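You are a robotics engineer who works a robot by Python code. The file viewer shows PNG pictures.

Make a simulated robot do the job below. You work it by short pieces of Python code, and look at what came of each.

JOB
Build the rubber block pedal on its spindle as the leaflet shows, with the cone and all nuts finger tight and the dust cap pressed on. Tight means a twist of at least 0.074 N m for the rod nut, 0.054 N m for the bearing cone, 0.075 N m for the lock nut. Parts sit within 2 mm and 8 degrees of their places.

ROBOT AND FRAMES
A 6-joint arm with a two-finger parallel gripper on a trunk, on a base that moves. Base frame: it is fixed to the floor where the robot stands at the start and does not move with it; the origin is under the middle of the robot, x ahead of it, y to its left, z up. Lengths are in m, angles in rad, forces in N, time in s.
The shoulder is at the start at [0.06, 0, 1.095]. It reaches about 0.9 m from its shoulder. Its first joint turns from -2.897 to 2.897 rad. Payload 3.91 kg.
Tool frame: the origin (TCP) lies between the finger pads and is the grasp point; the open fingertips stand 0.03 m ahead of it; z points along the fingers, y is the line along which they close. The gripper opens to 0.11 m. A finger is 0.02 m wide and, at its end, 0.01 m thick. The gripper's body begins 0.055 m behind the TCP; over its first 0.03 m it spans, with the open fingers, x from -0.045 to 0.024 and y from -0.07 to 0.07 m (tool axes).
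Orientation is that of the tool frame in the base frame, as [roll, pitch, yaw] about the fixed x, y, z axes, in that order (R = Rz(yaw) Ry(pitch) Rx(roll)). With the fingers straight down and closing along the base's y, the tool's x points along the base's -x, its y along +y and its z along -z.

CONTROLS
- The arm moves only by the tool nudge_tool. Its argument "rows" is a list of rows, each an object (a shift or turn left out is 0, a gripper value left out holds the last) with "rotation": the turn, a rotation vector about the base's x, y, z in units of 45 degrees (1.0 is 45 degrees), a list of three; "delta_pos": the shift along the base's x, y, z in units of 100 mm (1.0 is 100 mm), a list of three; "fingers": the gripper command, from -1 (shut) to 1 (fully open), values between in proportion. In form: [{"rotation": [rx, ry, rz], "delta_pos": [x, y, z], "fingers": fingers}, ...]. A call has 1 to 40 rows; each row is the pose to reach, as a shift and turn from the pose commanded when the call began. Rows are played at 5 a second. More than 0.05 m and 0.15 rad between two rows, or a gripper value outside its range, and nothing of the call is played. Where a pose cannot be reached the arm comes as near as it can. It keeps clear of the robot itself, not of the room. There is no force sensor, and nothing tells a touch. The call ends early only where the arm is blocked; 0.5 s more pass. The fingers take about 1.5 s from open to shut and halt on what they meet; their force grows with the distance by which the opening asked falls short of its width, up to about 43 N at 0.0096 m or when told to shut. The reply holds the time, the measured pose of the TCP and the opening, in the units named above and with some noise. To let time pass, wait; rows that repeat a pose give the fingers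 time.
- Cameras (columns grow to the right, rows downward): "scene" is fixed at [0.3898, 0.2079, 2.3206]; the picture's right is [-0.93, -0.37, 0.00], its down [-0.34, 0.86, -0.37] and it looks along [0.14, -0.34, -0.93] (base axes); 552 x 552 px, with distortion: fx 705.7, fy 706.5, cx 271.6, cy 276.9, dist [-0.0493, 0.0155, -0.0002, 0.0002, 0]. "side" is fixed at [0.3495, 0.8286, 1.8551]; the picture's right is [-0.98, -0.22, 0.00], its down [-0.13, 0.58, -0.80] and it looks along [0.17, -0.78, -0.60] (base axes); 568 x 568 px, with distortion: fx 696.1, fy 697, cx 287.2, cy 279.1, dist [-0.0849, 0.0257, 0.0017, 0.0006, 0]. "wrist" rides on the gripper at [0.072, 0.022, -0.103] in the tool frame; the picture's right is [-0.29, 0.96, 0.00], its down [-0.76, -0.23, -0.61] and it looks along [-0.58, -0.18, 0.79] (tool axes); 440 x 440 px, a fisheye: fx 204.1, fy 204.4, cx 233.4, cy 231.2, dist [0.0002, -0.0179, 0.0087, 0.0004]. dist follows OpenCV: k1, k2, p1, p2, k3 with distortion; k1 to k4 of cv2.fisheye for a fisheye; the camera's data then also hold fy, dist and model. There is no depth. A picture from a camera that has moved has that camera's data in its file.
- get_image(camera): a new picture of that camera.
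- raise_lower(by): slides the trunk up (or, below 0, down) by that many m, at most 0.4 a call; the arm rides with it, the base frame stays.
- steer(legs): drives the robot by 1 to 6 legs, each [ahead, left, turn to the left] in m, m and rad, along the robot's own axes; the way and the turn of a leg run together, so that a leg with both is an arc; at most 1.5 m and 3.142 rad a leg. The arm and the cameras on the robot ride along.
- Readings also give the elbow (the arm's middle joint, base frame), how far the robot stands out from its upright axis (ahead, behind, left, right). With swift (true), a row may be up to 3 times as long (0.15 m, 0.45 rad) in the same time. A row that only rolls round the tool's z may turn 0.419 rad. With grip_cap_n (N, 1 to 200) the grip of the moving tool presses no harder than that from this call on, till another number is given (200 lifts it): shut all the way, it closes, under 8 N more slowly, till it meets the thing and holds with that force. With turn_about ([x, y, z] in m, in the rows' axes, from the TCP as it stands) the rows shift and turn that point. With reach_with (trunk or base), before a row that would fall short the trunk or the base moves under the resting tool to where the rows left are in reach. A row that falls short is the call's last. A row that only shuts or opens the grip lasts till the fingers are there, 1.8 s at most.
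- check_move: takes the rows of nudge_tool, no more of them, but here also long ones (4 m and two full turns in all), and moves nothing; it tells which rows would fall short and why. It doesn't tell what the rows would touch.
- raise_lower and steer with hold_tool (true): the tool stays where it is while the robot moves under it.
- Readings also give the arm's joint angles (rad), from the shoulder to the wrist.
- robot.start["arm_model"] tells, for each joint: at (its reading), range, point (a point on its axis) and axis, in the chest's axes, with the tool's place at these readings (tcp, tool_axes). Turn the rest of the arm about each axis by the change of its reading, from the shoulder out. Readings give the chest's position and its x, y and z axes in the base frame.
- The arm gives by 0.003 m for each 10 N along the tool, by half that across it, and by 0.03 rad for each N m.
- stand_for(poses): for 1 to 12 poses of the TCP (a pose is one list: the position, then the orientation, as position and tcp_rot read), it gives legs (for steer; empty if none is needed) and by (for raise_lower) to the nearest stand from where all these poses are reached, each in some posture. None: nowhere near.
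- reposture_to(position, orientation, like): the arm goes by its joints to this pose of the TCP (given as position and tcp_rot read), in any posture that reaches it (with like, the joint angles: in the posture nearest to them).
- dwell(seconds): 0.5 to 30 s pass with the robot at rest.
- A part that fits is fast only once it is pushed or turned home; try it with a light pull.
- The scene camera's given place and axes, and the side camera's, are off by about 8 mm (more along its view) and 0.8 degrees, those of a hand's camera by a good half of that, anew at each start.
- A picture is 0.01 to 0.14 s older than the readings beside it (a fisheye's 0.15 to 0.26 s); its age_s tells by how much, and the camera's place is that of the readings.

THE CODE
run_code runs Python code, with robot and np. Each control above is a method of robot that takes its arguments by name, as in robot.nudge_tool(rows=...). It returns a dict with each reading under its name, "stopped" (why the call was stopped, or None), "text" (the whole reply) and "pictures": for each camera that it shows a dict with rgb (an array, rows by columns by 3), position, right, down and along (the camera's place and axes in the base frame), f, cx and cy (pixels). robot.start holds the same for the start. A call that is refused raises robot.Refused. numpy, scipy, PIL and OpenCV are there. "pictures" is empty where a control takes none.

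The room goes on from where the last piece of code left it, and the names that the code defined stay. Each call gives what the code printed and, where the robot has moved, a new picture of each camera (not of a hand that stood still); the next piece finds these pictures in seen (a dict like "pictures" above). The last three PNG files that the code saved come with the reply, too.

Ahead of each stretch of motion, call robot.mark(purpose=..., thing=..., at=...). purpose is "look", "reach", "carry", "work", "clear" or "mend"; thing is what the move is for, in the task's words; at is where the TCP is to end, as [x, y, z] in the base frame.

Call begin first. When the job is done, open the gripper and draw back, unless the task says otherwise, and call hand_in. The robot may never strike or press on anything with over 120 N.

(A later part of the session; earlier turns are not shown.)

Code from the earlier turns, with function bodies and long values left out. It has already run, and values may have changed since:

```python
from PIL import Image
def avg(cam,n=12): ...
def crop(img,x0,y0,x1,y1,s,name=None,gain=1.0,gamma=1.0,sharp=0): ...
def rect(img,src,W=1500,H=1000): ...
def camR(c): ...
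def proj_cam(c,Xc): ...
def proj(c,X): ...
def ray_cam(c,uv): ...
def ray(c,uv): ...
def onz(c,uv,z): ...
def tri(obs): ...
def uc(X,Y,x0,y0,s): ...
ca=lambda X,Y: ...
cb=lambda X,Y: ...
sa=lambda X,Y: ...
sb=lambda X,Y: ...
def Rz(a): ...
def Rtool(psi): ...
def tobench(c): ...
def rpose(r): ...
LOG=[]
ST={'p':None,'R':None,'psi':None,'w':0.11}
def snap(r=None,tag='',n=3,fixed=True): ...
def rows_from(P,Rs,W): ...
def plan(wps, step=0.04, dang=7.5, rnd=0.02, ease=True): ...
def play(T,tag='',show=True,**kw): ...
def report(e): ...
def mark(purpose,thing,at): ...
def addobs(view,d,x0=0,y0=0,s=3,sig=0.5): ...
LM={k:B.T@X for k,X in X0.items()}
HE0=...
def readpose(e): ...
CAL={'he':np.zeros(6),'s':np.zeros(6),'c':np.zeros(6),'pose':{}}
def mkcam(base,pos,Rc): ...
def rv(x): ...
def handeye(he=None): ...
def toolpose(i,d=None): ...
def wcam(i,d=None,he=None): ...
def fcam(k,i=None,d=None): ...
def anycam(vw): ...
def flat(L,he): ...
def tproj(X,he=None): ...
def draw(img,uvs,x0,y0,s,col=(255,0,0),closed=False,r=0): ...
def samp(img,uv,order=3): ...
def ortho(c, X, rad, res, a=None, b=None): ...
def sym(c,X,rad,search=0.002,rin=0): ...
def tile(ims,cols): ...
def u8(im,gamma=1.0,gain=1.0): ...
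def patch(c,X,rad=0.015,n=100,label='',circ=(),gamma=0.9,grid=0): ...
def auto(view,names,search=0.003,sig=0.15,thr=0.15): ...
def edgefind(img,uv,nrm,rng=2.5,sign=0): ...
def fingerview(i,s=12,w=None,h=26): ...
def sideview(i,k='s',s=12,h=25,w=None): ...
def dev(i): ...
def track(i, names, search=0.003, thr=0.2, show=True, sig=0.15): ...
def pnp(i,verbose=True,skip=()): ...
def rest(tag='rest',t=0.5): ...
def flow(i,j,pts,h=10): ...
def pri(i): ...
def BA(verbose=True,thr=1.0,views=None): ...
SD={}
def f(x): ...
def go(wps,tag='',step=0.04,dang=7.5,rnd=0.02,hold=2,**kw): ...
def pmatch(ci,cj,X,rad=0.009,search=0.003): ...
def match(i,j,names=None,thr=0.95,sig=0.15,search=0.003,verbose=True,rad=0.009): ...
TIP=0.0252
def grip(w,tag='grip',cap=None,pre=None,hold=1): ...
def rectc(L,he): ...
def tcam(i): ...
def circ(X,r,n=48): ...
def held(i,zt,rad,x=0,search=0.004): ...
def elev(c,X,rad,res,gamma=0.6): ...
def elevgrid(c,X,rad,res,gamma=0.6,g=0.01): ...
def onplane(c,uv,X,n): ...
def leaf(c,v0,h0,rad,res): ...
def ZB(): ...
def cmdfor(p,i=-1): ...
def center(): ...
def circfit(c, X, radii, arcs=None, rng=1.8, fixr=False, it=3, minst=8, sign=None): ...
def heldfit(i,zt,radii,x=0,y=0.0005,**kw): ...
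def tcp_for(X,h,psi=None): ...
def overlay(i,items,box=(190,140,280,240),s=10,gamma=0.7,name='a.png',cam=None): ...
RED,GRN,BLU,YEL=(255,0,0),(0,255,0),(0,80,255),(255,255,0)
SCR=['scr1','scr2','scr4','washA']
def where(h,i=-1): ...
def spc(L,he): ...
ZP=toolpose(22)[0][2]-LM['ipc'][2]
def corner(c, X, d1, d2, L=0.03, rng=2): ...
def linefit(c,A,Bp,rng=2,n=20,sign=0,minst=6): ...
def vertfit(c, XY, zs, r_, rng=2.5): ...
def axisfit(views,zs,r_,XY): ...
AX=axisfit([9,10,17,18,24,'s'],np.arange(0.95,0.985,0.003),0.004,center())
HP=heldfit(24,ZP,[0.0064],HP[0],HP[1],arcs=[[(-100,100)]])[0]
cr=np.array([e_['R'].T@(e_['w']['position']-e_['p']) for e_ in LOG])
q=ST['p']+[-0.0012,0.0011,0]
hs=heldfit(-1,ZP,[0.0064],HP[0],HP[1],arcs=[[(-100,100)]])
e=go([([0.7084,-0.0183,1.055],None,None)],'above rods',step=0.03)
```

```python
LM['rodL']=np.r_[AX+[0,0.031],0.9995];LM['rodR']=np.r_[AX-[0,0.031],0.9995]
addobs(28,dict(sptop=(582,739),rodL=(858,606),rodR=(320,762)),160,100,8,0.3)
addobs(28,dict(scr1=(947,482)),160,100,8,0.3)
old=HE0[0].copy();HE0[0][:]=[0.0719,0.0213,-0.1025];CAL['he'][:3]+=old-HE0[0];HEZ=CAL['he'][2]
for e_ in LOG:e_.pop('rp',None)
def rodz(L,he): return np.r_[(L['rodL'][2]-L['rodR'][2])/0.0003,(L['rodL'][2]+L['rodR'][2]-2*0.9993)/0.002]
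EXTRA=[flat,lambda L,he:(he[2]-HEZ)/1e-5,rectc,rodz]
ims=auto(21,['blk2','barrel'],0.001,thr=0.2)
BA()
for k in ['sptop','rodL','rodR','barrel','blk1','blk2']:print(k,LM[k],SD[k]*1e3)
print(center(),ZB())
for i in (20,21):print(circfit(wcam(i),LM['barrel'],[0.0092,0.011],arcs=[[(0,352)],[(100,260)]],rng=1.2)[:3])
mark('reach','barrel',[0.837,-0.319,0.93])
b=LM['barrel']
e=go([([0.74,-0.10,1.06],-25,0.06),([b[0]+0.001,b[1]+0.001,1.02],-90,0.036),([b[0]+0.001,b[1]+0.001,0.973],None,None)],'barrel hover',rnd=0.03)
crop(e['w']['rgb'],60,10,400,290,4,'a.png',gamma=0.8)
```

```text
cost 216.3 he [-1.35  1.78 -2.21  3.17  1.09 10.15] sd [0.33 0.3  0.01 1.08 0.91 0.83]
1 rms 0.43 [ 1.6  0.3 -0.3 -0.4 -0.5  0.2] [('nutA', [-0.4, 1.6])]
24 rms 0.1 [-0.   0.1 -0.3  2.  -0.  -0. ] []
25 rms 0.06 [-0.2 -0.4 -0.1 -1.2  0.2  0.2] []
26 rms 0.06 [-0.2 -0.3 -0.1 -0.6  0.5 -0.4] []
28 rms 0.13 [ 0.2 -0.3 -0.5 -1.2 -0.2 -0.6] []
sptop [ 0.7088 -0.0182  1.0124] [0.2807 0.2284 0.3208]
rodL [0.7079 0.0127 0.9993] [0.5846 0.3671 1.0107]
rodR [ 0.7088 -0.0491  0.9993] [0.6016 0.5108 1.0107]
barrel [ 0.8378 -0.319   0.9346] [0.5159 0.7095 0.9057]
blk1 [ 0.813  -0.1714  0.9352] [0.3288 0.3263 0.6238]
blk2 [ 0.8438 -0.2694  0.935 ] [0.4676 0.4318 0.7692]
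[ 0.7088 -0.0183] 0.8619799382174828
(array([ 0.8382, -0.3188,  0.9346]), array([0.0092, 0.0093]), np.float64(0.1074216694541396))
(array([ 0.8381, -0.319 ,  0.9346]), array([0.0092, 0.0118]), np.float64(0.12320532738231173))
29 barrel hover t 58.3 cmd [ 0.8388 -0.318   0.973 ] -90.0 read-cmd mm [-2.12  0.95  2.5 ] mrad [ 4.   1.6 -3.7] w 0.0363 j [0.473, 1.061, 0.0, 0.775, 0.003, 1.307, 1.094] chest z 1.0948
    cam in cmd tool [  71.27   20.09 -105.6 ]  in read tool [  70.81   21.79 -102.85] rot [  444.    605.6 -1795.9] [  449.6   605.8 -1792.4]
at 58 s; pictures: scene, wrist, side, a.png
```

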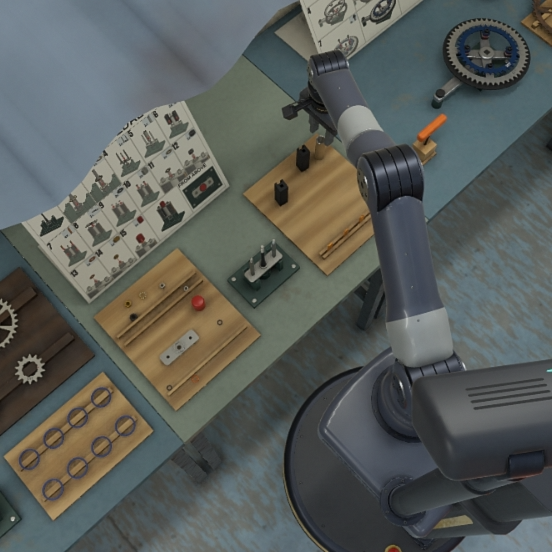

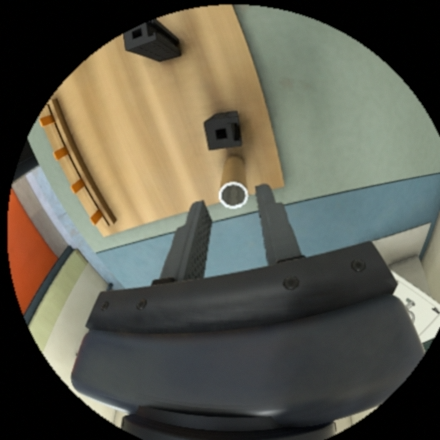

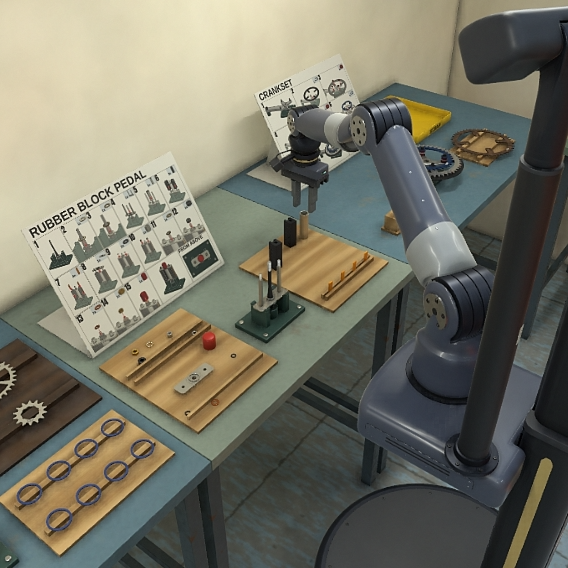

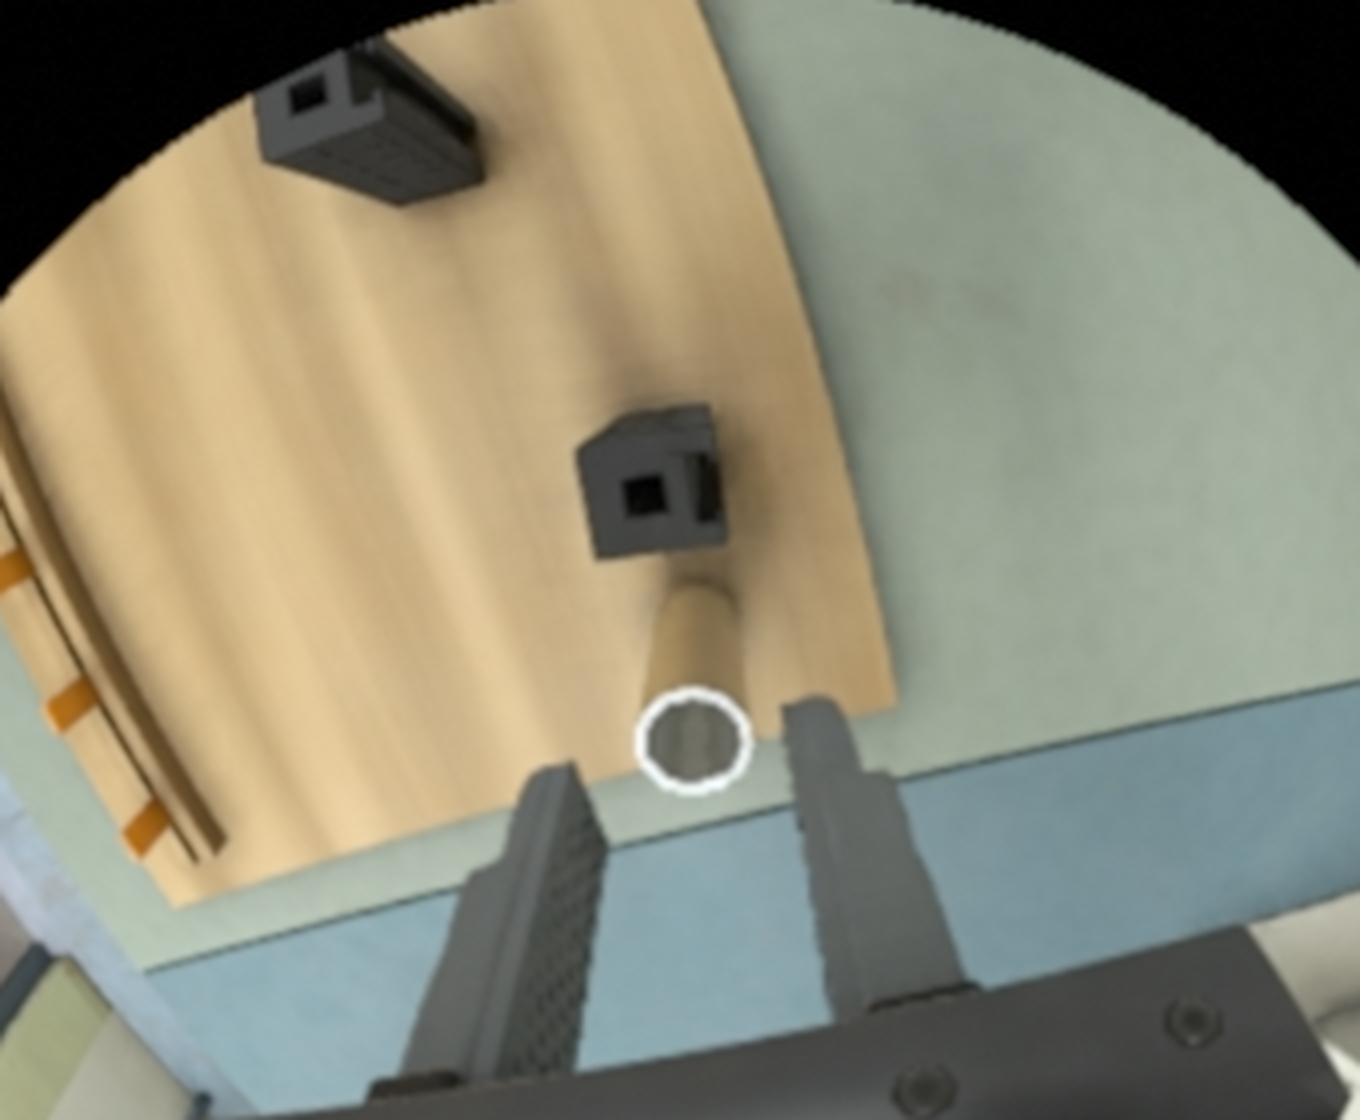

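```python
addobs(29,dict(blk1=(308,94),blk2=(644,495),barrel=(694,741),b2c3=(174,909)),60,10,4,0.4)
pnp(29,False)
ims=auto(29,['blk2','barrel'],0.002,thr=0.2)
BA()
print(dev(29))
for k in ['barrel','blk1','blk2']:print(k,LM[k],SD[k]*1e3)
print(heldfit(13,TIP-0.003,[0.0065,0.0118],arcs=[[(-90,90)],[(135,225)]])[:3],heldfit(22,ZP,[0.0064])[:3])
Image.fromarray(tile([patch(wcam(i),LM[k],0.02,200,f'{i}{k}',grid=0.001,gamma=0.55) for i,k in((29,'blk2'),(21,'blk2'),(29,'blk1'),(29,'barrel'))],2)).save('a.png')
```

```text
cost 228.2 he [-1.39  1.67 -2.21  2.96  0.74 10.06] sd [0.33 0.3  0.01 1.07 0.89 0.81]
1 rms 0.43 [ 1.6  0.3 -0.2 -0.7 -0.5  0.2] [('nutA', [-0.4, 1.6])]
25 rms 0.06 [-0.2 -0.4 -0.1 -1.3  0.3  0.2] []
26 rms 0.06 [-0.2 -0.3 -0.1 -0.7  0.5 -0.4] []
28 rms 0.13 [ 0.2 -0.3 -0.5 -1.2 -0.2 -0.6] []
29 rms 0.26 [ 0.2 -0.5 -0.9  0.1 -1.1  0.4] []
(array([-1.7027, -0.1414,  1.7685]), array([ 3.3751,  0.0836, -4.0081]))
barrel [ 0.8376 -0.3186  0.9352] [0.3371 0.4914 0.561 ]
blk1 [ 0.813  -0.1713  0.9354] [0.2999 0.3038 0.4948]
blk2 [ 0.8437 -0.2693  0.9353] [0.3357 0.3597 0.5281]
(array([0.0016, 0.0001, 0.0222]), array([0.0066, 0.0118]), np.float64(0.0876163131003061)) (array([-0.0005,  0.0003,  0.0624]), array([0.0065]), np.float64(0.07120254215157736))
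at 58 s; pictures: a.png
```

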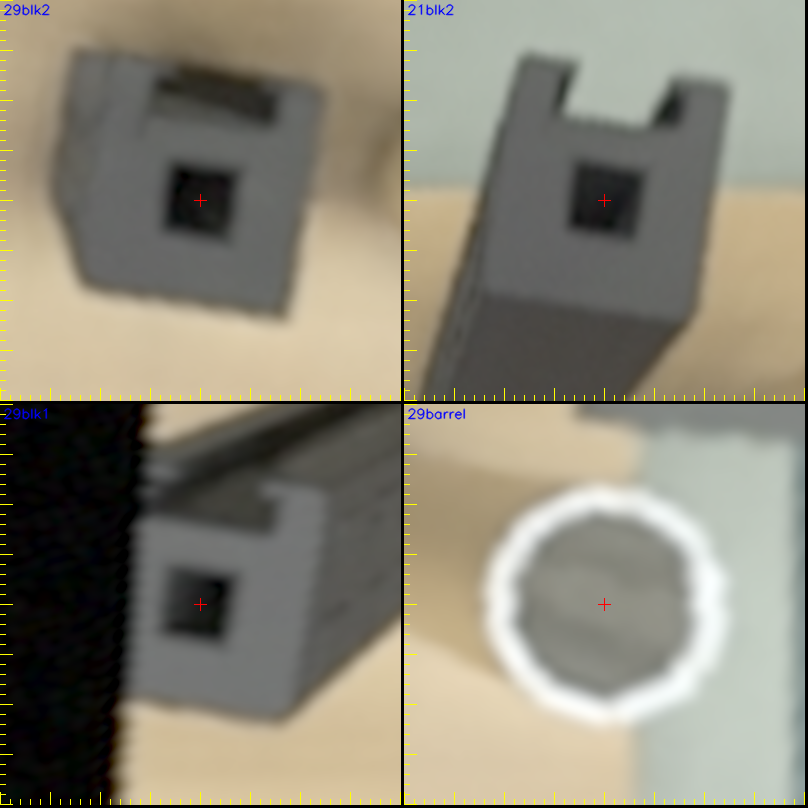

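```python
b=LM['barrel']
e=go([([b[0]+0.0012,b[1]+0.0004,0.9315],None,0.032)],'barrel down',step=0.015)
match(29,30,['blk2','barrel','b2c3'],thr=0.85)
print(toolpose(30)[0],b)
e=grip(0.0,'barrel grip',cap=20,hold=2)
match(30,31,['blk2','b2c3'],thr=0.85)
ZBR=toolpose(31)[0][2]-LM['barrel'][2]
hs=heldfit(31,ZBR,[0.0095],sign=[1]);print(ZBR,hs[:3]);HBR=hs[0]
_=overlay(-1,[('t',circ(HBR,0.0095),BLU),('t',circ(HBR+[0,0,0.0733],0.011),RED)],box=(180,140,290,260),s=9,gamma=0.8)
```

```text
30 barrel down t 60.2 cmd [ 0.8388 -0.3182  0.9315] -90.0 read-cmd mm [-0.51  1.69  2.9 ] mrad [ 0.   0.6 -5.8] w 0.0324 j [0.471, 1.119, 0.0, 0.794, 0.0, 1.229, 1.098] chest z 1.0948
    cam in cmd tool [  71.85   22.33 -104.5 ]  in read tool [  70.29   22.38 -101.61] rot [  448.5   609.3 -1795. ] [  450.2   606.9 -1789.8]
pnp 30 d [-0.3 -0.2 -0.2  0.3 -1.7 -1. ] res {'blk2': [0.0, 0.0], 'barrel': [-0.1, 0.0], 'b2c3': [0.3, -0.4]}
    true-cmd [-0.3   0.62  2.33] [-1.   -0.85 -6.3 ] tip at [ 0.8385 -0.3176  0.9086]
    low {}
[ 0.8385 -0.3176  0.9338] [ 0.8376 -0.3186  0.9352]
31 barrel grip t 61.6 cmd [ 0.8388 -0.3182  0.9315] -90.0 read-cmd mm [-0.74  1.69  3.  ] mrad [-4.   3.6 -4.8] w 0.0221 j [0.469, 1.121, 0.0, 0.791, -0.005, 1.232, 1.1] chest z 1.0948
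    cam in cmd tool [  71.61   22.77 -104.9 ]  in read tool [  69.63   22.81 -102.26] rot [  447.4   613.7 -1792.6] [  447.3   606.2 -1789.9]
pnp 31 d [-0.4  0.  -0.2  0.7 -1.6 -0.7] res {'blk2': [-0.0, 0.0], 'b2c3': [0.1, -0.6]}
    true-cmd [-0.38  0.58  2.66] [-3.38  2.72 -5.18] tip at [ 0.8383 -0.3177  0.909 ]
    low {}
-0.001037207888974323 (array([-0.0009, -0.    , -0.001 ]), array([0.0095]), np.float64(0.12126576208876684))
at 62 s; pictures: scene, wrist, side, a.png
```

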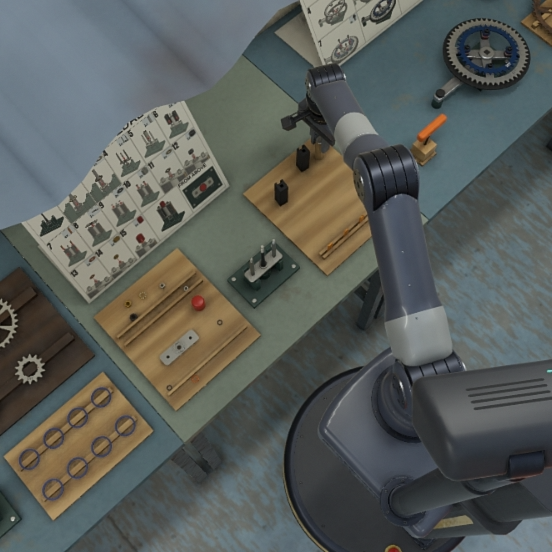

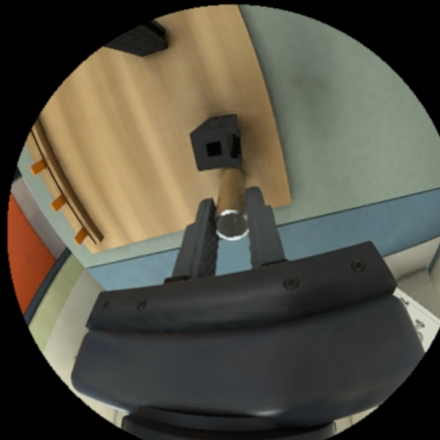

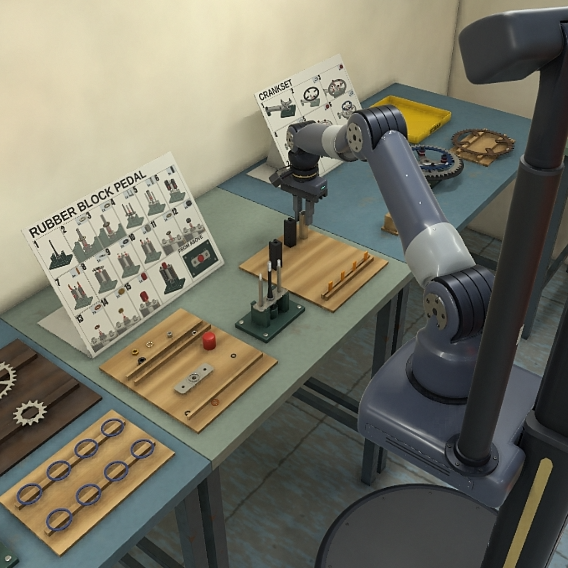

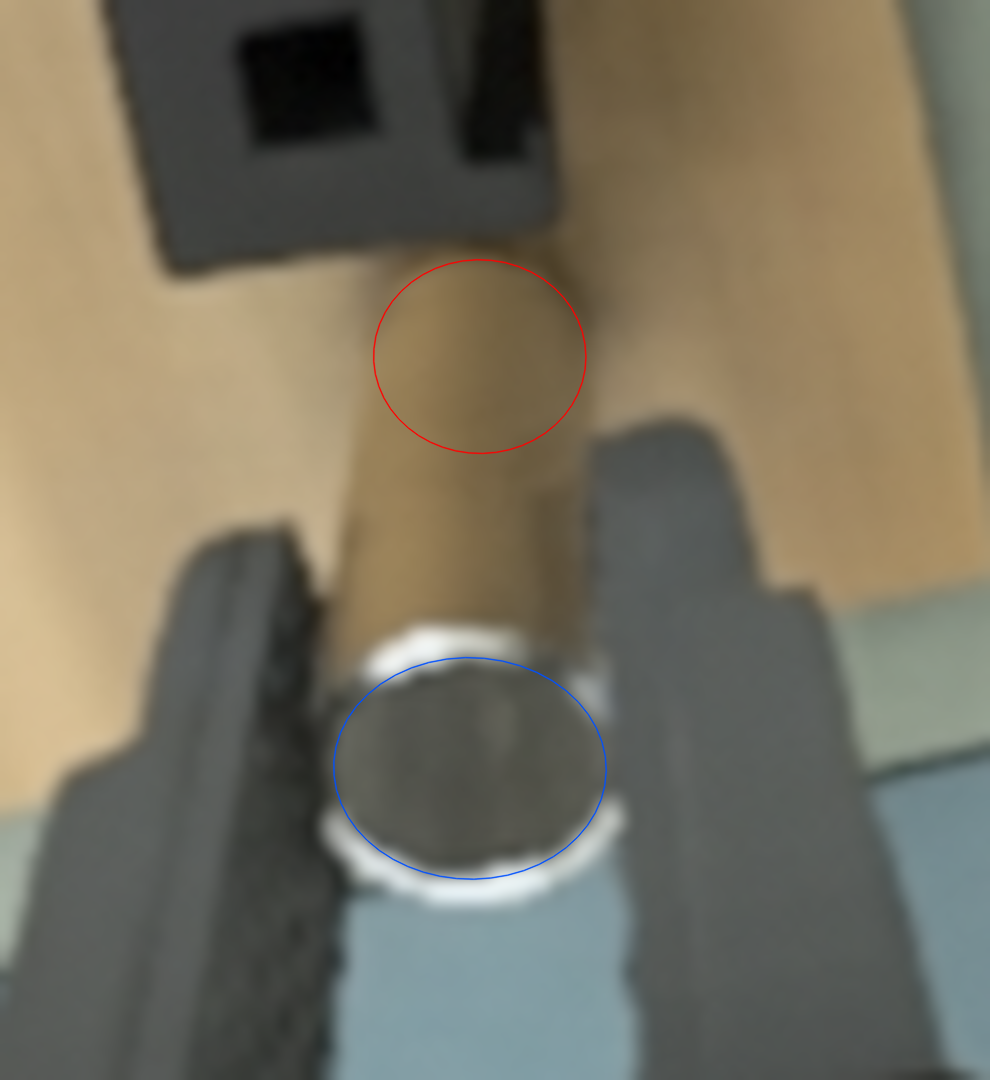

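```python
AX=LM['sptop'][:2].copy()
HBB=HBR+[0,0,0.0733]
mark('carry','barrel',[0.7088,-0.0183,0.987])
t=tcp_for([*AX,0.9225],HBB)-np.array([-1.3,-1.0,1.2])*1e-3;print(t)
e=go([(ST['p']+[0,0,0.12],None,None),([t[0]+0.02,t[1]-0.05,1.115],None,None),([t[0],t[1],1.105],None,None)],'barrel over spindle',rnd=0.04)
ims=track(-1,SCR,thr=0.1)
print('err',(np.r_[AX,1.03]-where(HBB))*1e3)
_=overlay(-1,[('t',circ(HBR,0.0095),BLU),('t',circ(HBB,0.011),RED),('w',circ(LM['sptop'],0.004),GRN)],box=(180,100,290,250),s=8,gamma=0.8)
```

```text
[ 0.71   -0.0164  0.9936]
32 barrel over spindle t 65.5 cmd [ 0.71   -0.0164  1.105 ] -90.0 read-cmd mm [-0.93  4.25  3.5 ] mrad [-2.   3.6 -4.8] w 0.0221 j [-0.051, 0.393, 0.0, 1.482, 0.0, 1.271, 1.62] chest z 1.0952
    cam in cmd tool [  74.99   20.32 -105.9 ]  in read tool [  70.64   20.54 -102.62] rot [  446.3   613.5 -1793.4] [  448.    607.4 -1790.5]
pnp 32 d [ 0.3  0.2 -0.   0.5 -1.2 -0.8] res {'scr1': [0.0, -0.1], 'scr2': [-0.0, -0.0], 'scr4': [0.0, 0.0], 'washA': [0.1, 0.0]}
    true-cmd [-1.06  3.8   3.58] [-2.17  3.22 -5.67] tip at [ 0.7089 -0.0126  1.0834]
err [-0.0046 -4.6422 -6.3208]
at 66 s; pictures: scene, wrist, side, a.png
```

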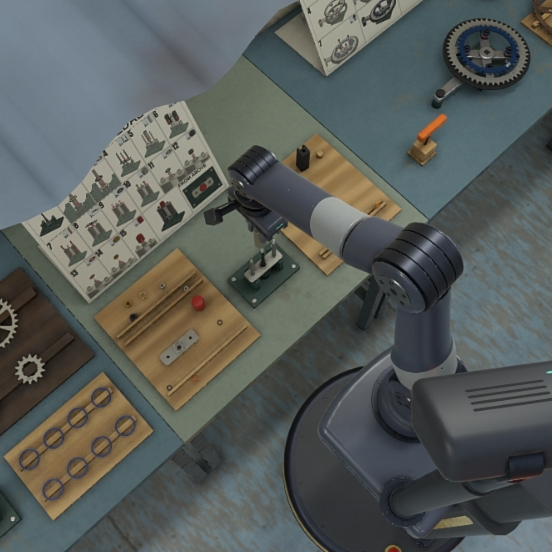

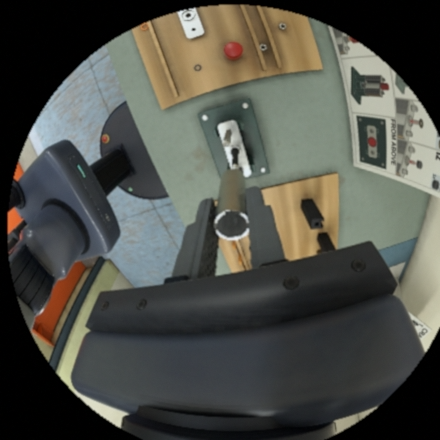

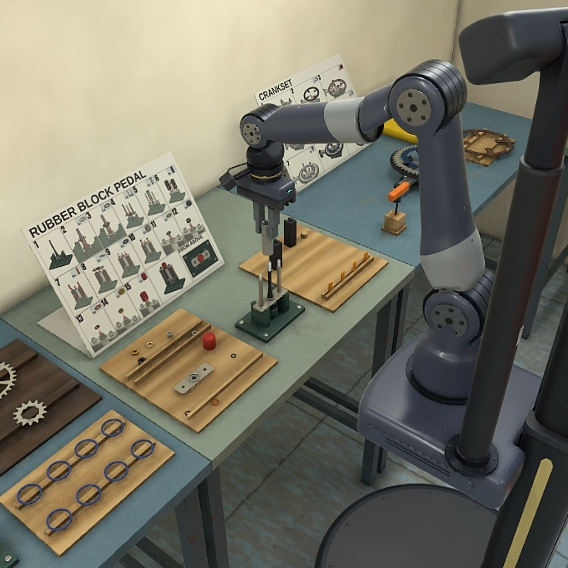

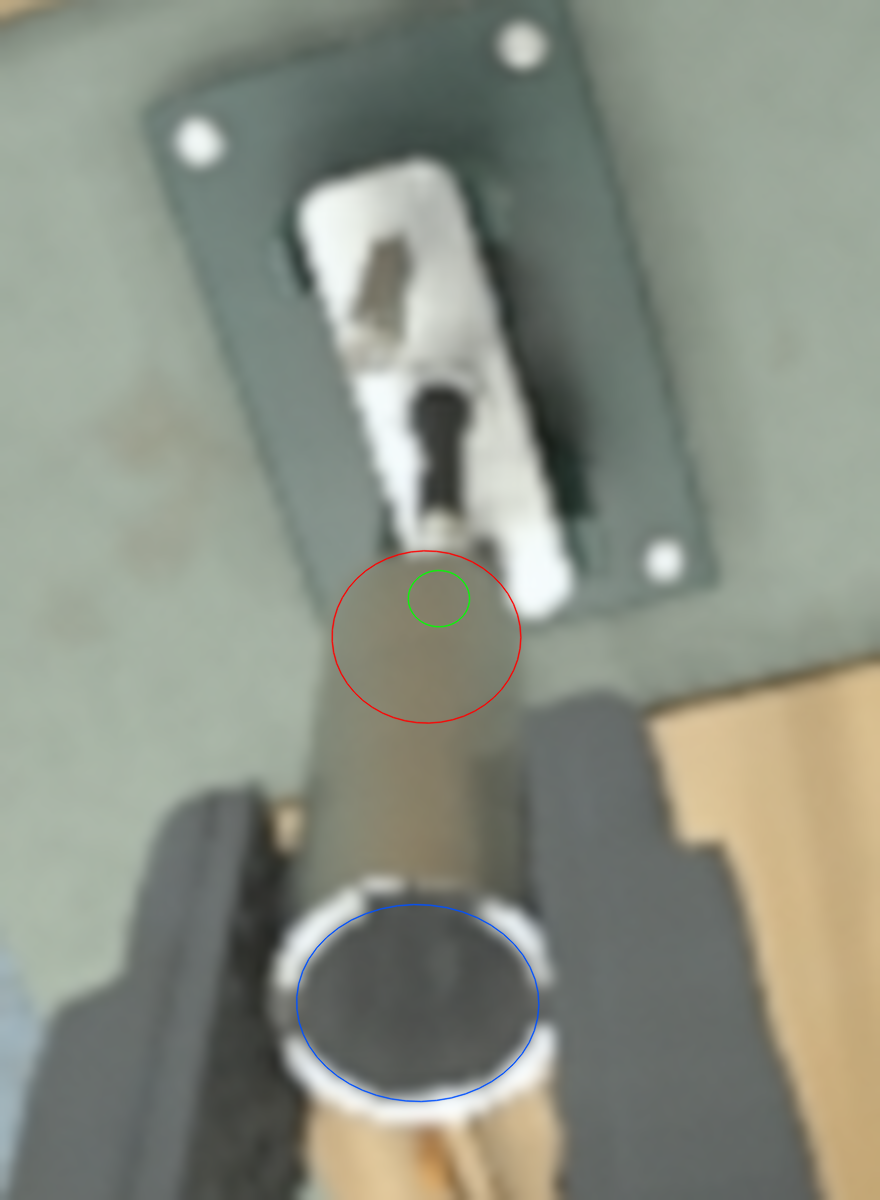

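```python
for i,e_ in enumerate(LOG):
    r_=e_['r'];print(i,e_['tag'][:16].ljust(16),np.round(e_['cmd_p'],3),round(e_['psi']),np.round(dev(i)[0],1),np.round(dev(i)[1],0),r_['robot x, y, heading'],r_['chest position'],r_['chest axes'][0],r_['chest axes'][2],r_['trunk travel left (down, up)'])
print(LOG[-1]['r']['text'])
```

```text
0 after steer      [0.478 0.199 1.2  ] 0 [-1.2  1.   0.8] [-2.  1. -0.] [0.1959, -0.1222, -0.445] [0.192, -0.1234, 1.0942] [0.9016, -0.4326, -0.0001] [0.0004, 0.0006, 1.0] [-0.535, 0.055]
1 way1             [0.61 0.17 1.1 ] -10 [ 1.  -0.2 -0.2] [-2.  5. -3.] [0.1959, -0.1222, -0.445] [0.1923, -0.1234, 1.0942] [0.9017, -0.4323, -0.0003] [0.0007, 0.0006, 1.0] [-0.535, 0.055]
2 way2             [0.715 0.19  1.01 ] -52 [-0.3 -0.9  1.2] [ 0.  6. -2.] [0.1958, -0.1222, -0.445] [0.1921, -0.1219, 1.0959] [0.9017, -0.4323, -0.0008] [0.0011, 0.0005, 1.0] [-0.535, 0.055]
3 seal hover       [0.754 0.21  0.93 ] -90 [-1.5  0.5  1.5] [ 1. -1. -2.] [0.1958, -0.1222, -0.445] [0.1923, -0.1218, 1.0959] [0.9017, -0.4323, -0.0009] [0.0012, 0.0006, 1.0] [-0.535, 0.055]
4 seal down        [0.754 0.209 0.888] -90 [-0.6  0.5  1.6] [-1.  2. -3.] [0.1958, -0.1222, -0.445] [0.1924, -0.1218, 1.0959] [0.9017, -0.4323, -0.001] [0.0014, 0.0006, 1.0] [-0.535, 0.055]
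5 rest             [0.754 0.209 0.888] -90 [-0.7  0.9  0.6] [-2.  1. -3.] [0.1958, -0.1222, -0.445] [0.1924, -0.1218, 1.0959] [0.9017, -0.4323, -0.0009] [0.0013, 0.0006, 1.0] [-0.535, 0.055]
6 seal touch       [0.755 0.21  0.886] -90 [-0.9  0.4  2.6] [-1.  1. -2.] [0.1958, -0.1222, -0.445] [0.192, -0.1219, 1.096] [0.9017, -0.4323, -0.0007] [0.001, 0.0005, 1.0] [-0.535, 0.055]
7 seal grip        [0.755 0.21  0.888] -90 [-1.1  0.4  0.6] [-4.  4. -2.] [0.1959, -0.1222, -0.445] [0.1924, -0.1218, 1.0959] [0.9017, -0.4323, -0.0009] [0.0013, 0.0006, 1.0] [-0.535, 0.055]
8 seal over spindl [ 0.71  -0.02   1.058] -90 [-1.2 -1.2  1.4] [-1.  1. -3.] [0.1958, -0.1222, -0.445] [0.1918, -0.1223, 1.0959] [0.9017, -0.4323, -0.0006] [0.0008, 0.0002, 1.0] [-0.535, 0.055]
9 seal on spindle  [ 0.71  -0.02   0.964] -90 [-1.  -2.5  1.6] [-2.  2. -3.] [0.1958, -0.1222, -0.445] [0.1919, -0.1224, 1.0959] [0.9017, -0.4323, -0.0007] [0.0009, 0.0001, 1.0] [-0.535, 0.055]
10 seal release     [ 0.71  -0.02   0.964] -90 [-1.3 -2.9  1.2] [-3.  2. -3.] [0.1958, -0.1222, -0.445] [0.1919, -0.1224, 1.0959] [0.9017, -0.4323, -0.0007] [0.0009, 0.0001, 1.0] [-0.535, 0.055]
11 bigret hover     [0.853 0.123 0.913] -90 [ 0.2 -0.2 -1.5] [-3.  3. -3.] [0.1958, -0.1222, -0.445] [0.1925, -0.1222, 1.0959] [0.9017, -0.4323, -0.0011] [0.0014, 0.0002, 1.0] [-0.535, 0.055]
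12 bigret down      [0.851 0.123 0.889] -90 [-1.4 -0.3  0.9] [-3.  2. -3.] [0.1958, -0.1222, -0.445] [0.1924, -0.1222, 1.0959] [0.9017, -0.4323, -0.0011] [0.0014, 0.0003, 1.0] [-0.535, 0.055]
13 bigret grip      [0.853 0.123 0.887] -90 [-2.1 -0.5  1.7] [-2.  1. -3.] [0.1959, -0.1222, -0.445] [0.1924, -0.1221, 1.0959] [0.9018, -0.4322, -0.0011] [0.0013, 0.0003, 1.0] [-0.535, 0.055]
14 bigret over spin [ 0.709 -0.017  1.049] -90 [-2.2 -1.3  1.6] [-3.  2. -3.] [0.1958, -0.1222, -0.445] [0.1918, -0.1223, 1.0959] [0.9017, -0.4323, -0.0006] [0.0008, 0.0001, 1.0] [-0.535, 0.055]
15 settle           [ 0.709 -0.017  1.049] -90 [-2.2 -1.2  1.5] [-3.  2. -3.] [0.1958, -0.1222, -0.445] [0.1918, -0.1223, 1.0959] [0.9017, -0.4323, -0.0006] [0.0008, 0.0001, 1.0] [-0.535, 0.055]
16 bigret at tip    [ 0.711 -0.018  1.035] -90 [-1.  -0.4  1.3] [-4.  2. -3.] [0.1958, -0.1222, -0.445] [0.1918, -0.1223, 1.0959] [0.9017, -0.4323, -0.0007] [0.0008, 0.0001, 1.0] [-0.535, 0.055]
17 bigret low       [ 0.71  -0.018  0.962] -90 [-1.3 -0.3  1.4] [-3.  2. -3.] [0.1958, -0.1222, -0.445] [0.1919, -0.1223, 1.0959] [0.9017, -0.4323, -0.0007] [0.0009, 0.0001, 1.0] [-0.535, 0.055]
18 bigret release   [ 0.71  -0.018  0.962] -90 [-1.5 -0.7  1. ] [-4.  2. -3.] [0.1958, -0.1222, -0.445] [0.1919, -0.1223, 1.0959] [0.9017, -0.4323, -0.0007] [0.0009, 0.0001, 1.0] [-0.535, 0.055]
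19 to rods          [ 0.74  -0.215  1.035] -94 [-1.  -2.1  1.6] [ 1.  2. -0.] [0.1958, -0.1222, -0.445] [0.1935, -0.1242, 1.0947] [0.9017, -0.4323, -0.0008] [0.0007, -0.0003, 1.0] [-0.535, 0.055]
20 rods hover       [ 0.75  -0.303  0.992] -97 [-0.9 -1.   1.7] [1. 2. 1.] [0.1958, -0.1222, -0.445] [0.1935, -0.1245, 1.0947] [0.9017, -0.4323, -0.0009] [0.0007, -0.0006, 1.0] [-0.535, 0.055]
21 rods down        [ 0.751 -0.304  0.936] -98 [-1.4 -0.7  0.1] [1. 5. 4.] [0.1958, -0.1222, -0.445] [0.1935, -0.1245, 1.0947] [0.9017, -0.4323, -0.0009] [0.0007, -0.0006, 1.0] [-0.535, 0.055]
22 rods grip        [ 0.751 -0.304  0.936] -98 [-1.2 -0.8 -0.1] [-3.  4. -3.] [0.1958, -0.1222, -0.445] [0.1935, -0.1246, 1.0947] [0.9017, -0.4323, -0.0009] [0.0007, -0.0006, 1.0] [-0.535, 0.055]
23 plate over spind [ 0.709 -0.018  1.099] 0 [-1.5  0.6 -0.3] [-1. -1. -5.] [0.1958, -0.1222, -0.445] [0.1936, -0.1237, 1.0947] [0.9017, -0.4323, -0.0006] [0.0008, 0.0001, 1.0] [-0.535, 0.055]
24 plate low        [ 0.71  -0.019  0.996] 0 [ 0.2 -0.6  0.2] [ 3. -1. -3.] [0.1959, -0.1221, -0.445] [0.1931, -0.1232, 1.0947] [0.9018, -0.4322, -0.0007] [0.0009, 0.0002, 1.0] [-0.535, 0.055]
25 plate seat       [ 0.708 -0.018  0.98 ] 0 [-0.1  0.   0.7] [-6. -5. -3.] [0.1959, -0.1222, -0.445] [0.1931, -0.1235, 1.0947] [0.9017, -0.4323, -0.0009] [0.0009, 0.0, 1.0] [-0.535, 0.055]
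26 plate press      [ 0.708 -0.018  0.978] 0 [-0.1 -0.2  3.5] [-5. -5. -4.] [0.1959, -0.1221, -0.445] [0.193, -0.123, 1.0948] [0.9018, -0.4322, -0.0006] [0.0008, 0.0004, 1.0] [-0.535, 0.055]
27 plate release    [ 0.708 -0.018  0.98 ] 0 [-2.1 -1.5 -0.1] [-0.  0. -4.] [0.1958, -0.1222, -0.445] [0.1929, -0.1233, 1.0947] [0.9017, -0.4324, -0.0007] [0.0008, 0.0001, 1.0] [-0.535, 0.055]
28 above rods       [ 0.708 -0.018  1.055] 0 [0.2 0.2 1.6] [-1. -1. -3.] [0.1959, -0.1222, -0.445] [0.1929, -0.1233, 1.0947] [0.9017, -0.4323, -0.0006] [0.0008, 0.0001, 1.0] [-0.535, 0.055]
29 barrel hover     [ 0.839 -0.318  0.973] -90 [-1.7 -0.1  1.8] [ 3.  0. -4.] [0.1958, -0.1222, -0.445] [0.193, -0.126, 1.0948] [0.9017, -0.4323, -0.0011] [0.0009, -0.0007, 1.0] [-0.535, 0.055]
30 barrel down      [ 0.839 -0.318  0.932] -90 [-0.3  0.6  2.3] [-1. -1. -6.] [0.1958, -0.1222, -0.445] [0.193, -0.1261, 1.0948] [0.9017, -0.4323, -0.0011] [0.0009, -0.0007, 1.0] [-0.535, 0.055]
31 barrel grip      [ 0.839 -0.318  0.932] -90 [-0.4  0.6  2.7] [-3.  3. -5.] [0.1958, -0.1222, -0.445] [0.1928, -0.126, 1.0948] [0.9017, -0.4323, -0.001] [0.0007, -0.0007, 1.0] [-0.535, 0.055]
32 barrel over spin [ 0.71  -0.016  1.105] -90 [-1.1  3.8  3.6] [-2.  3. -6.] [0.1958, -0.1222, -0.445] [0.1925, -0.1236, 1.0952] [0.9017, -0.4323, -0.0006] [0.0008, 0.0002, 1.0] [-0.535, 0.055]
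clock: 65.5
position: [0.6367, -0.3124, 1.1085]
tcp_rot: [-3.138, 0.002, 1.127]
width: 0.0221
joint angles: [-0.051, 0.393, 0.0, 1.482, 0.0, 1.271, 1.62]
elbow: [0.3478, -0.1964, 1.4429]
joints allow a turn about the tool's z of: [1.396, -4.538]
trunk travel left (down, up): [-0.535, 0.055]
robot x, y, heading: [0.1958, -0.1222, -0.445]
stands out: [0.539, 0.296, 0.296, 0.296]
chest position: [0.1925, -0.1236, 1.0952]
chest axes: [[0.9017, -0.4323, -0.0006], [0.4323, 0.9017, -0.0005], [0.0008, 0.0002, 1.0]]
at 66 s; pictures: none, as the robot has not moved
```

```python
q=ST['p']+[0,-0.0026,0]
e=go([([q[0],q[1],1.092],None,None),([q[0],q[1],1.005],None,None)],'barrel mid',step=0.02,rnd=0.004)
ims=track(-1,SCR,thr=0.1)
print('err',(np.r_[AX,0.93]-where(HBB))*1e3)
_=overlay(-1,[('t',circ(HBR,0.0095),BLU),('t',circ(HBB,0.011),RED),('w',circ(LM['sptop'],0.004),GRN)],box=(180,100,290,250),s=8,gamma=0.8)
```

```text
33 barrel mid t 67.6 cmd [ 0.71  -0.019  1.005] -90.0 read-cmd mm [-0.69  0.   -0.6 ] mrad [-2.   3.6 -4.8] w 0.0221 j [-0.037, 0.539, 0.0, 1.621, -0.002, 0.984, 1.606] chest z 1.0952
    cam in cmd tool [  71.38   21.91 -102.8 ]  in read tool [  71.28   21.89 -103.62] rot [  445.1   612.9 -1794.4] [  446.8   606.9 -1791.5]
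pnp 33 d [-0.3  0.2  0.1  0.5  0.5 -0.9] res {'scr1': [-0.1, 0.2], 'scr2': [-0.0, -0.1], 'scr4': [0.0, 0.0], 'washA': [-0.0, -0.1]}
    true-cmd [-0.76 -0.13  0.07] [-1.57  4.94 -6.16] tip at [ 0.7091 -0.0191  0.9799]
err [-0.1748  1.841  -2.8046]
at 68 s; pictures: scene, wrist, side, a.png
```

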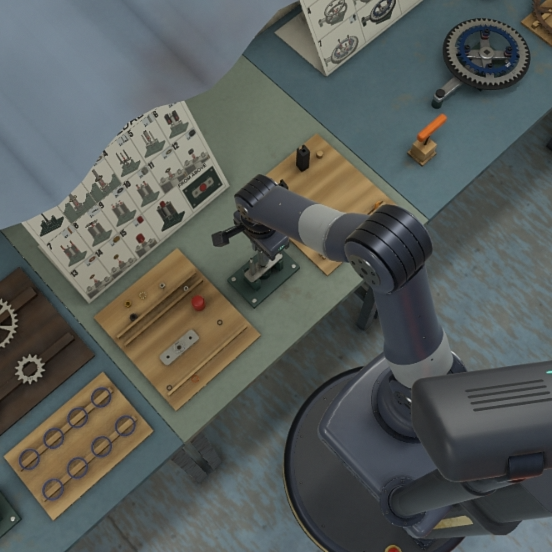

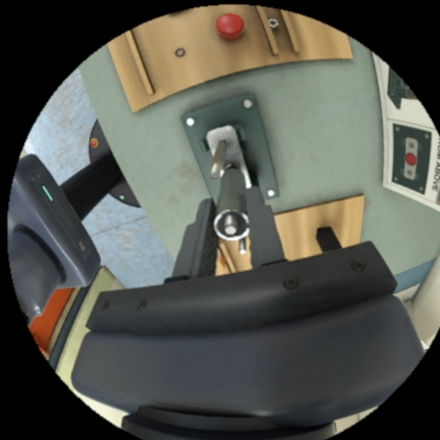

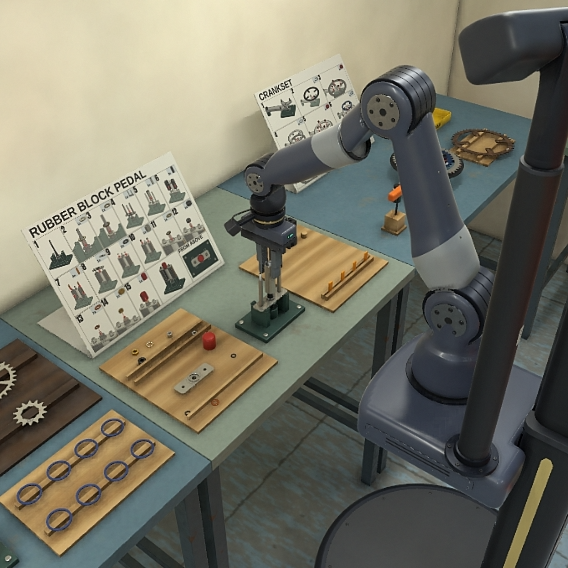

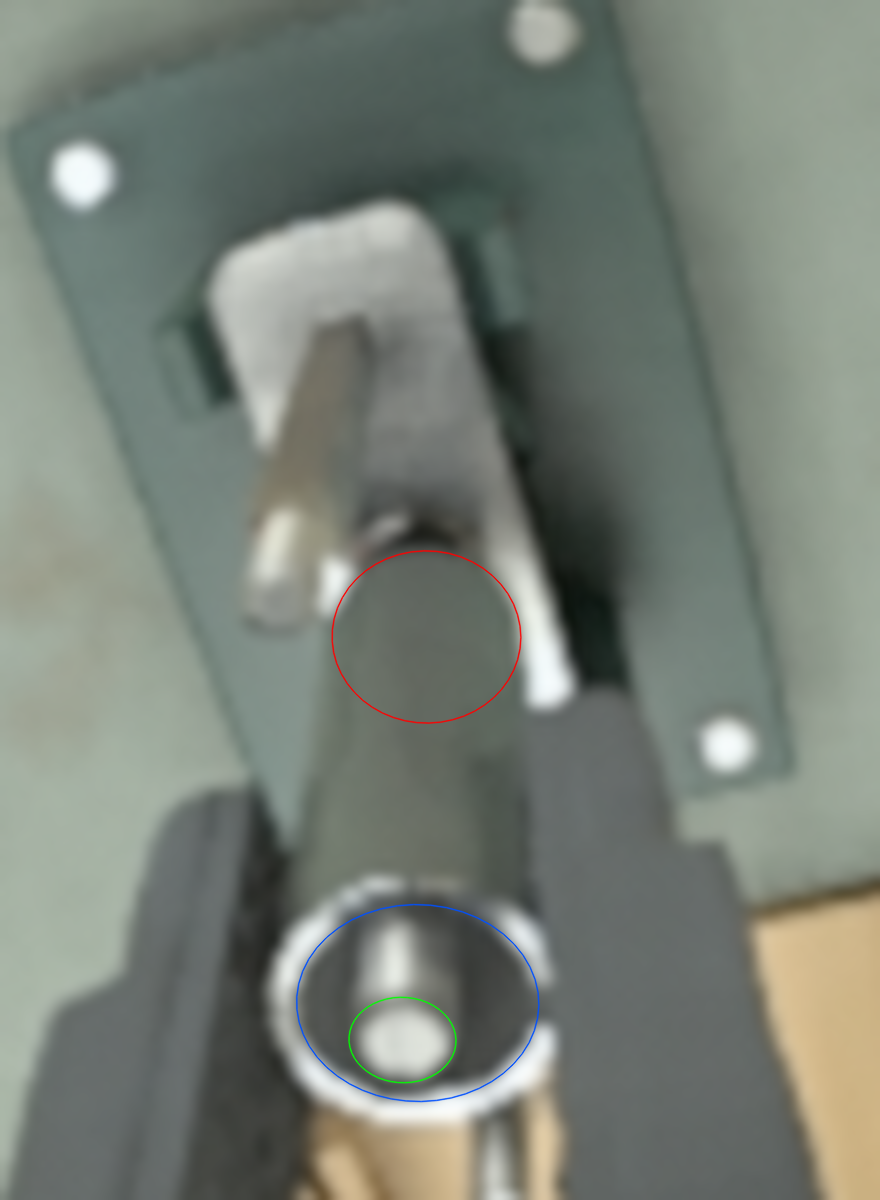

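```python
ims=auto(33,['sptop'],0.001,thr=0.2);pnp(33)
q=ST['p']+[-0.0001,0.0017,0]
e=go([([q[0],q[1],1.0],None,None),([q[0],q[1],0.9928],None,None)],'barrel near',step=0.004,rnd=0.002)
ims=track(-1,SCR+['sptop'],thr=0.1,search=0.0015)
print('err',(np.r_[AX,0.92]-where(HBB))*1e3)
_=overlay(-1,[('t',circ(HBR,0.0095),BLU),('t',circ(HBB,0.011),RED),('w',circ(LM['sptop'],0.004),GRN)],box=(180,100,290,250),s=8,gamma=0.8)
```

```text
pnp 33 d [-0.4  0.3  0.  -0.2 -0.3 -0.9] res {'scr1': [-0.1, 0.2], 'scr2': [0.0, -0.1], 'scr4': [0.1, 0.0], 'washA': [-0.0, -0.1], 'sptop': [-0.0, -0.0]}
    true-cmd [-0.91 -0.    0.01] [-2.27  4.09 -6.17] tip at [ 0.709  -0.019   0.9798]
34 barrel near t 69.3 cmd [ 0.7099 -0.0173  0.9928] -90.0 read-cmd mm [-2.16 -0.01  1.1 ] mrad [-2.   3.6 -4.8] w 0.0221 j [-0.04, 0.557, 0.0, 1.637, -0.002, 0.951, 1.609] chest z 1.0952
    cam in cmd tool [  70.64   21.   -102.5 ]  in read tool [  70.55   22.47 -101.62] rot [  445.2   613.  -1793.8] [  446.9   606.9 -1790.9]
pnp 34 d [ 0.2  0.4  0.   1.4 -0.4 -0.8] res {'scr1': [-0.1, 0.2], 'scr2': [-0.0, -0.1], 'scr4': [0.1, -0.1], 'washA': [0.0, -0.1]}
    true-cmd [-1.41 -0.32  0.68] [-0.77  4.13 -5.78] tip at [ 0.7084 -0.0176  0.9683]
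err [ 0.5132  0.2779 -1.215 ]
at 69 s; pictures: scene, wrist, side, a.png
```

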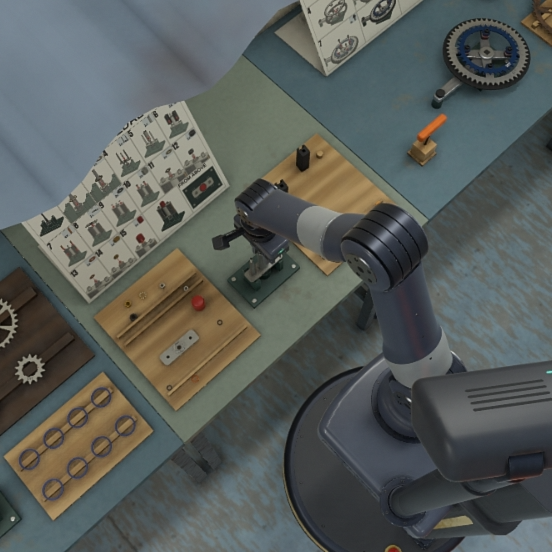

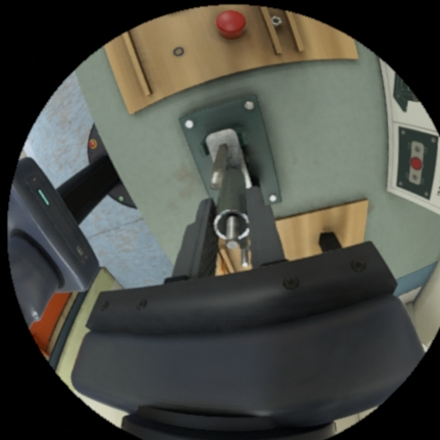

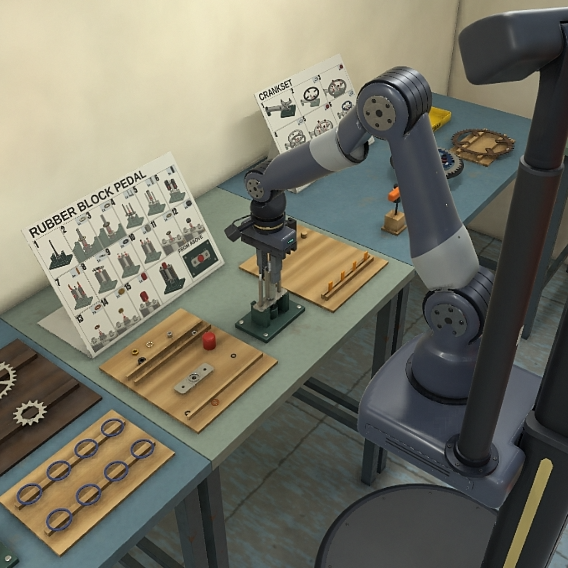

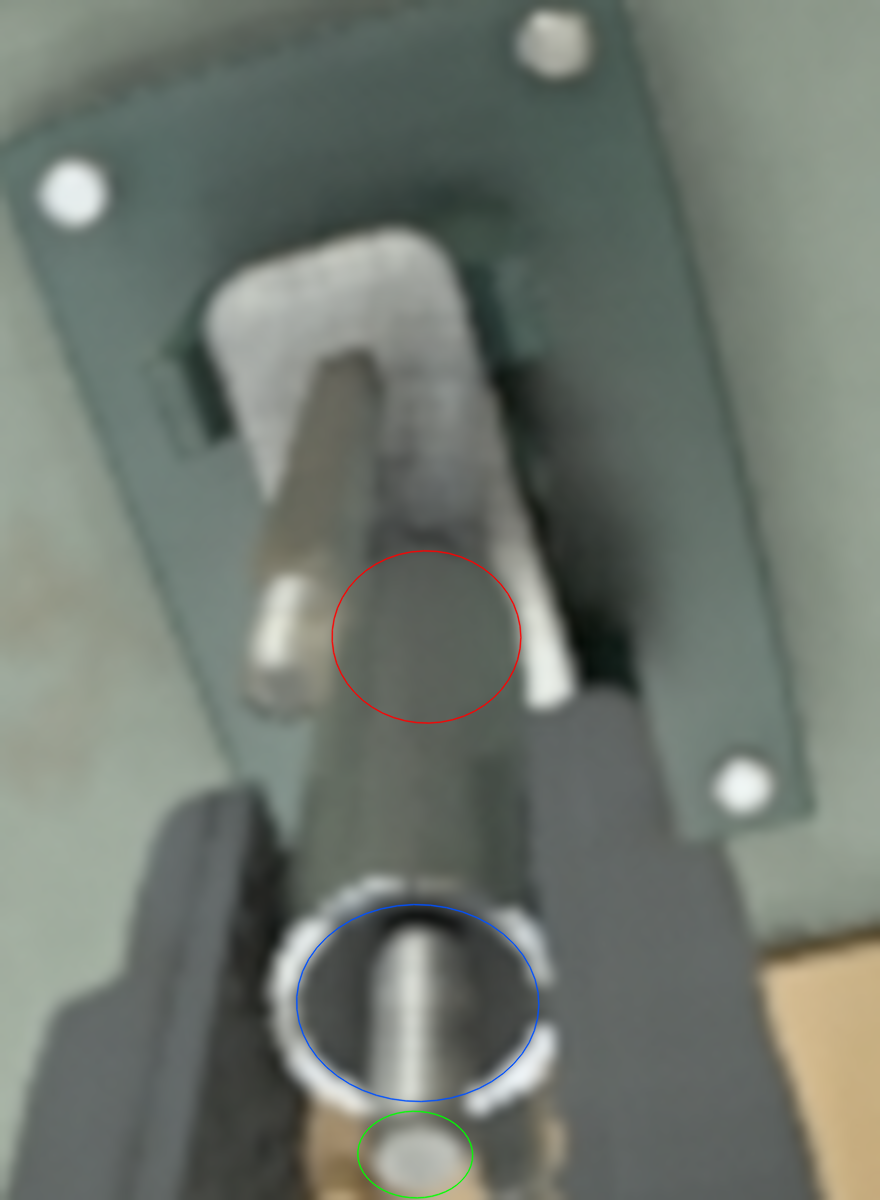

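```python
q=ST['p']+[0.0003,0.0002,0]
e=go([([q[0],q[1],0.9915],None,None),([q[0],q[1],0.9840],None,None)],'barrel seat',step=0.003,rnd=0.001)
ims=track(-1,SCR,thr=0.1,search=0.0015)
hs=heldfit(-1,ZBR,[0.0095],HBR[0],HBR[1],sign=[1]);print(hs[:3],HBR)
print('foot',where(HBB),AX)
```

```text
35 barrel seat t 71.0 cmd [ 0.7102 -0.0171  0.984 ] -90.0 read-cmd mm [-0.95 -0.38  2.4 ] mrad [-2.   3.6 -4.8] w 0.0221 j [-0.042, 0.574, 0.0, 1.642, -0.002, 0.929, 1.611] chest z 1.0952
    cam in cmd tool [  71.66   20.47 -103.3 ]  in read tool [  71.93   20.71 -101.12] rot [  447.1   612.2 -1793.6] [  448.9   606.2 -1790.7]
pnp 35 d [ 0.1  0.6 -0.5  1.7 -0.1 -1.3] res {'scr1': [-0.1, 0.3], 'scr2': [0.1, -0.1], 'scr4': [0.0, -0.1], 'washA': [-0.0, -0.1]}
    true-cmd [-1.2   0.19  1.26] [-0.88  3.77 -6.02] tip at [ 0.7089 -0.0169  0.9601]
(array([-0.0007, -0.0001, -0.001 ]), array([0.0094]), np.float64(0.1026217049220641)) [-0.0009 -0.     -0.001 ]
foot [ 0.7087 -0.0178  0.913 ] [ 0.7087 -0.0182]
at 71 s; pictures: scene, wrist, side
```

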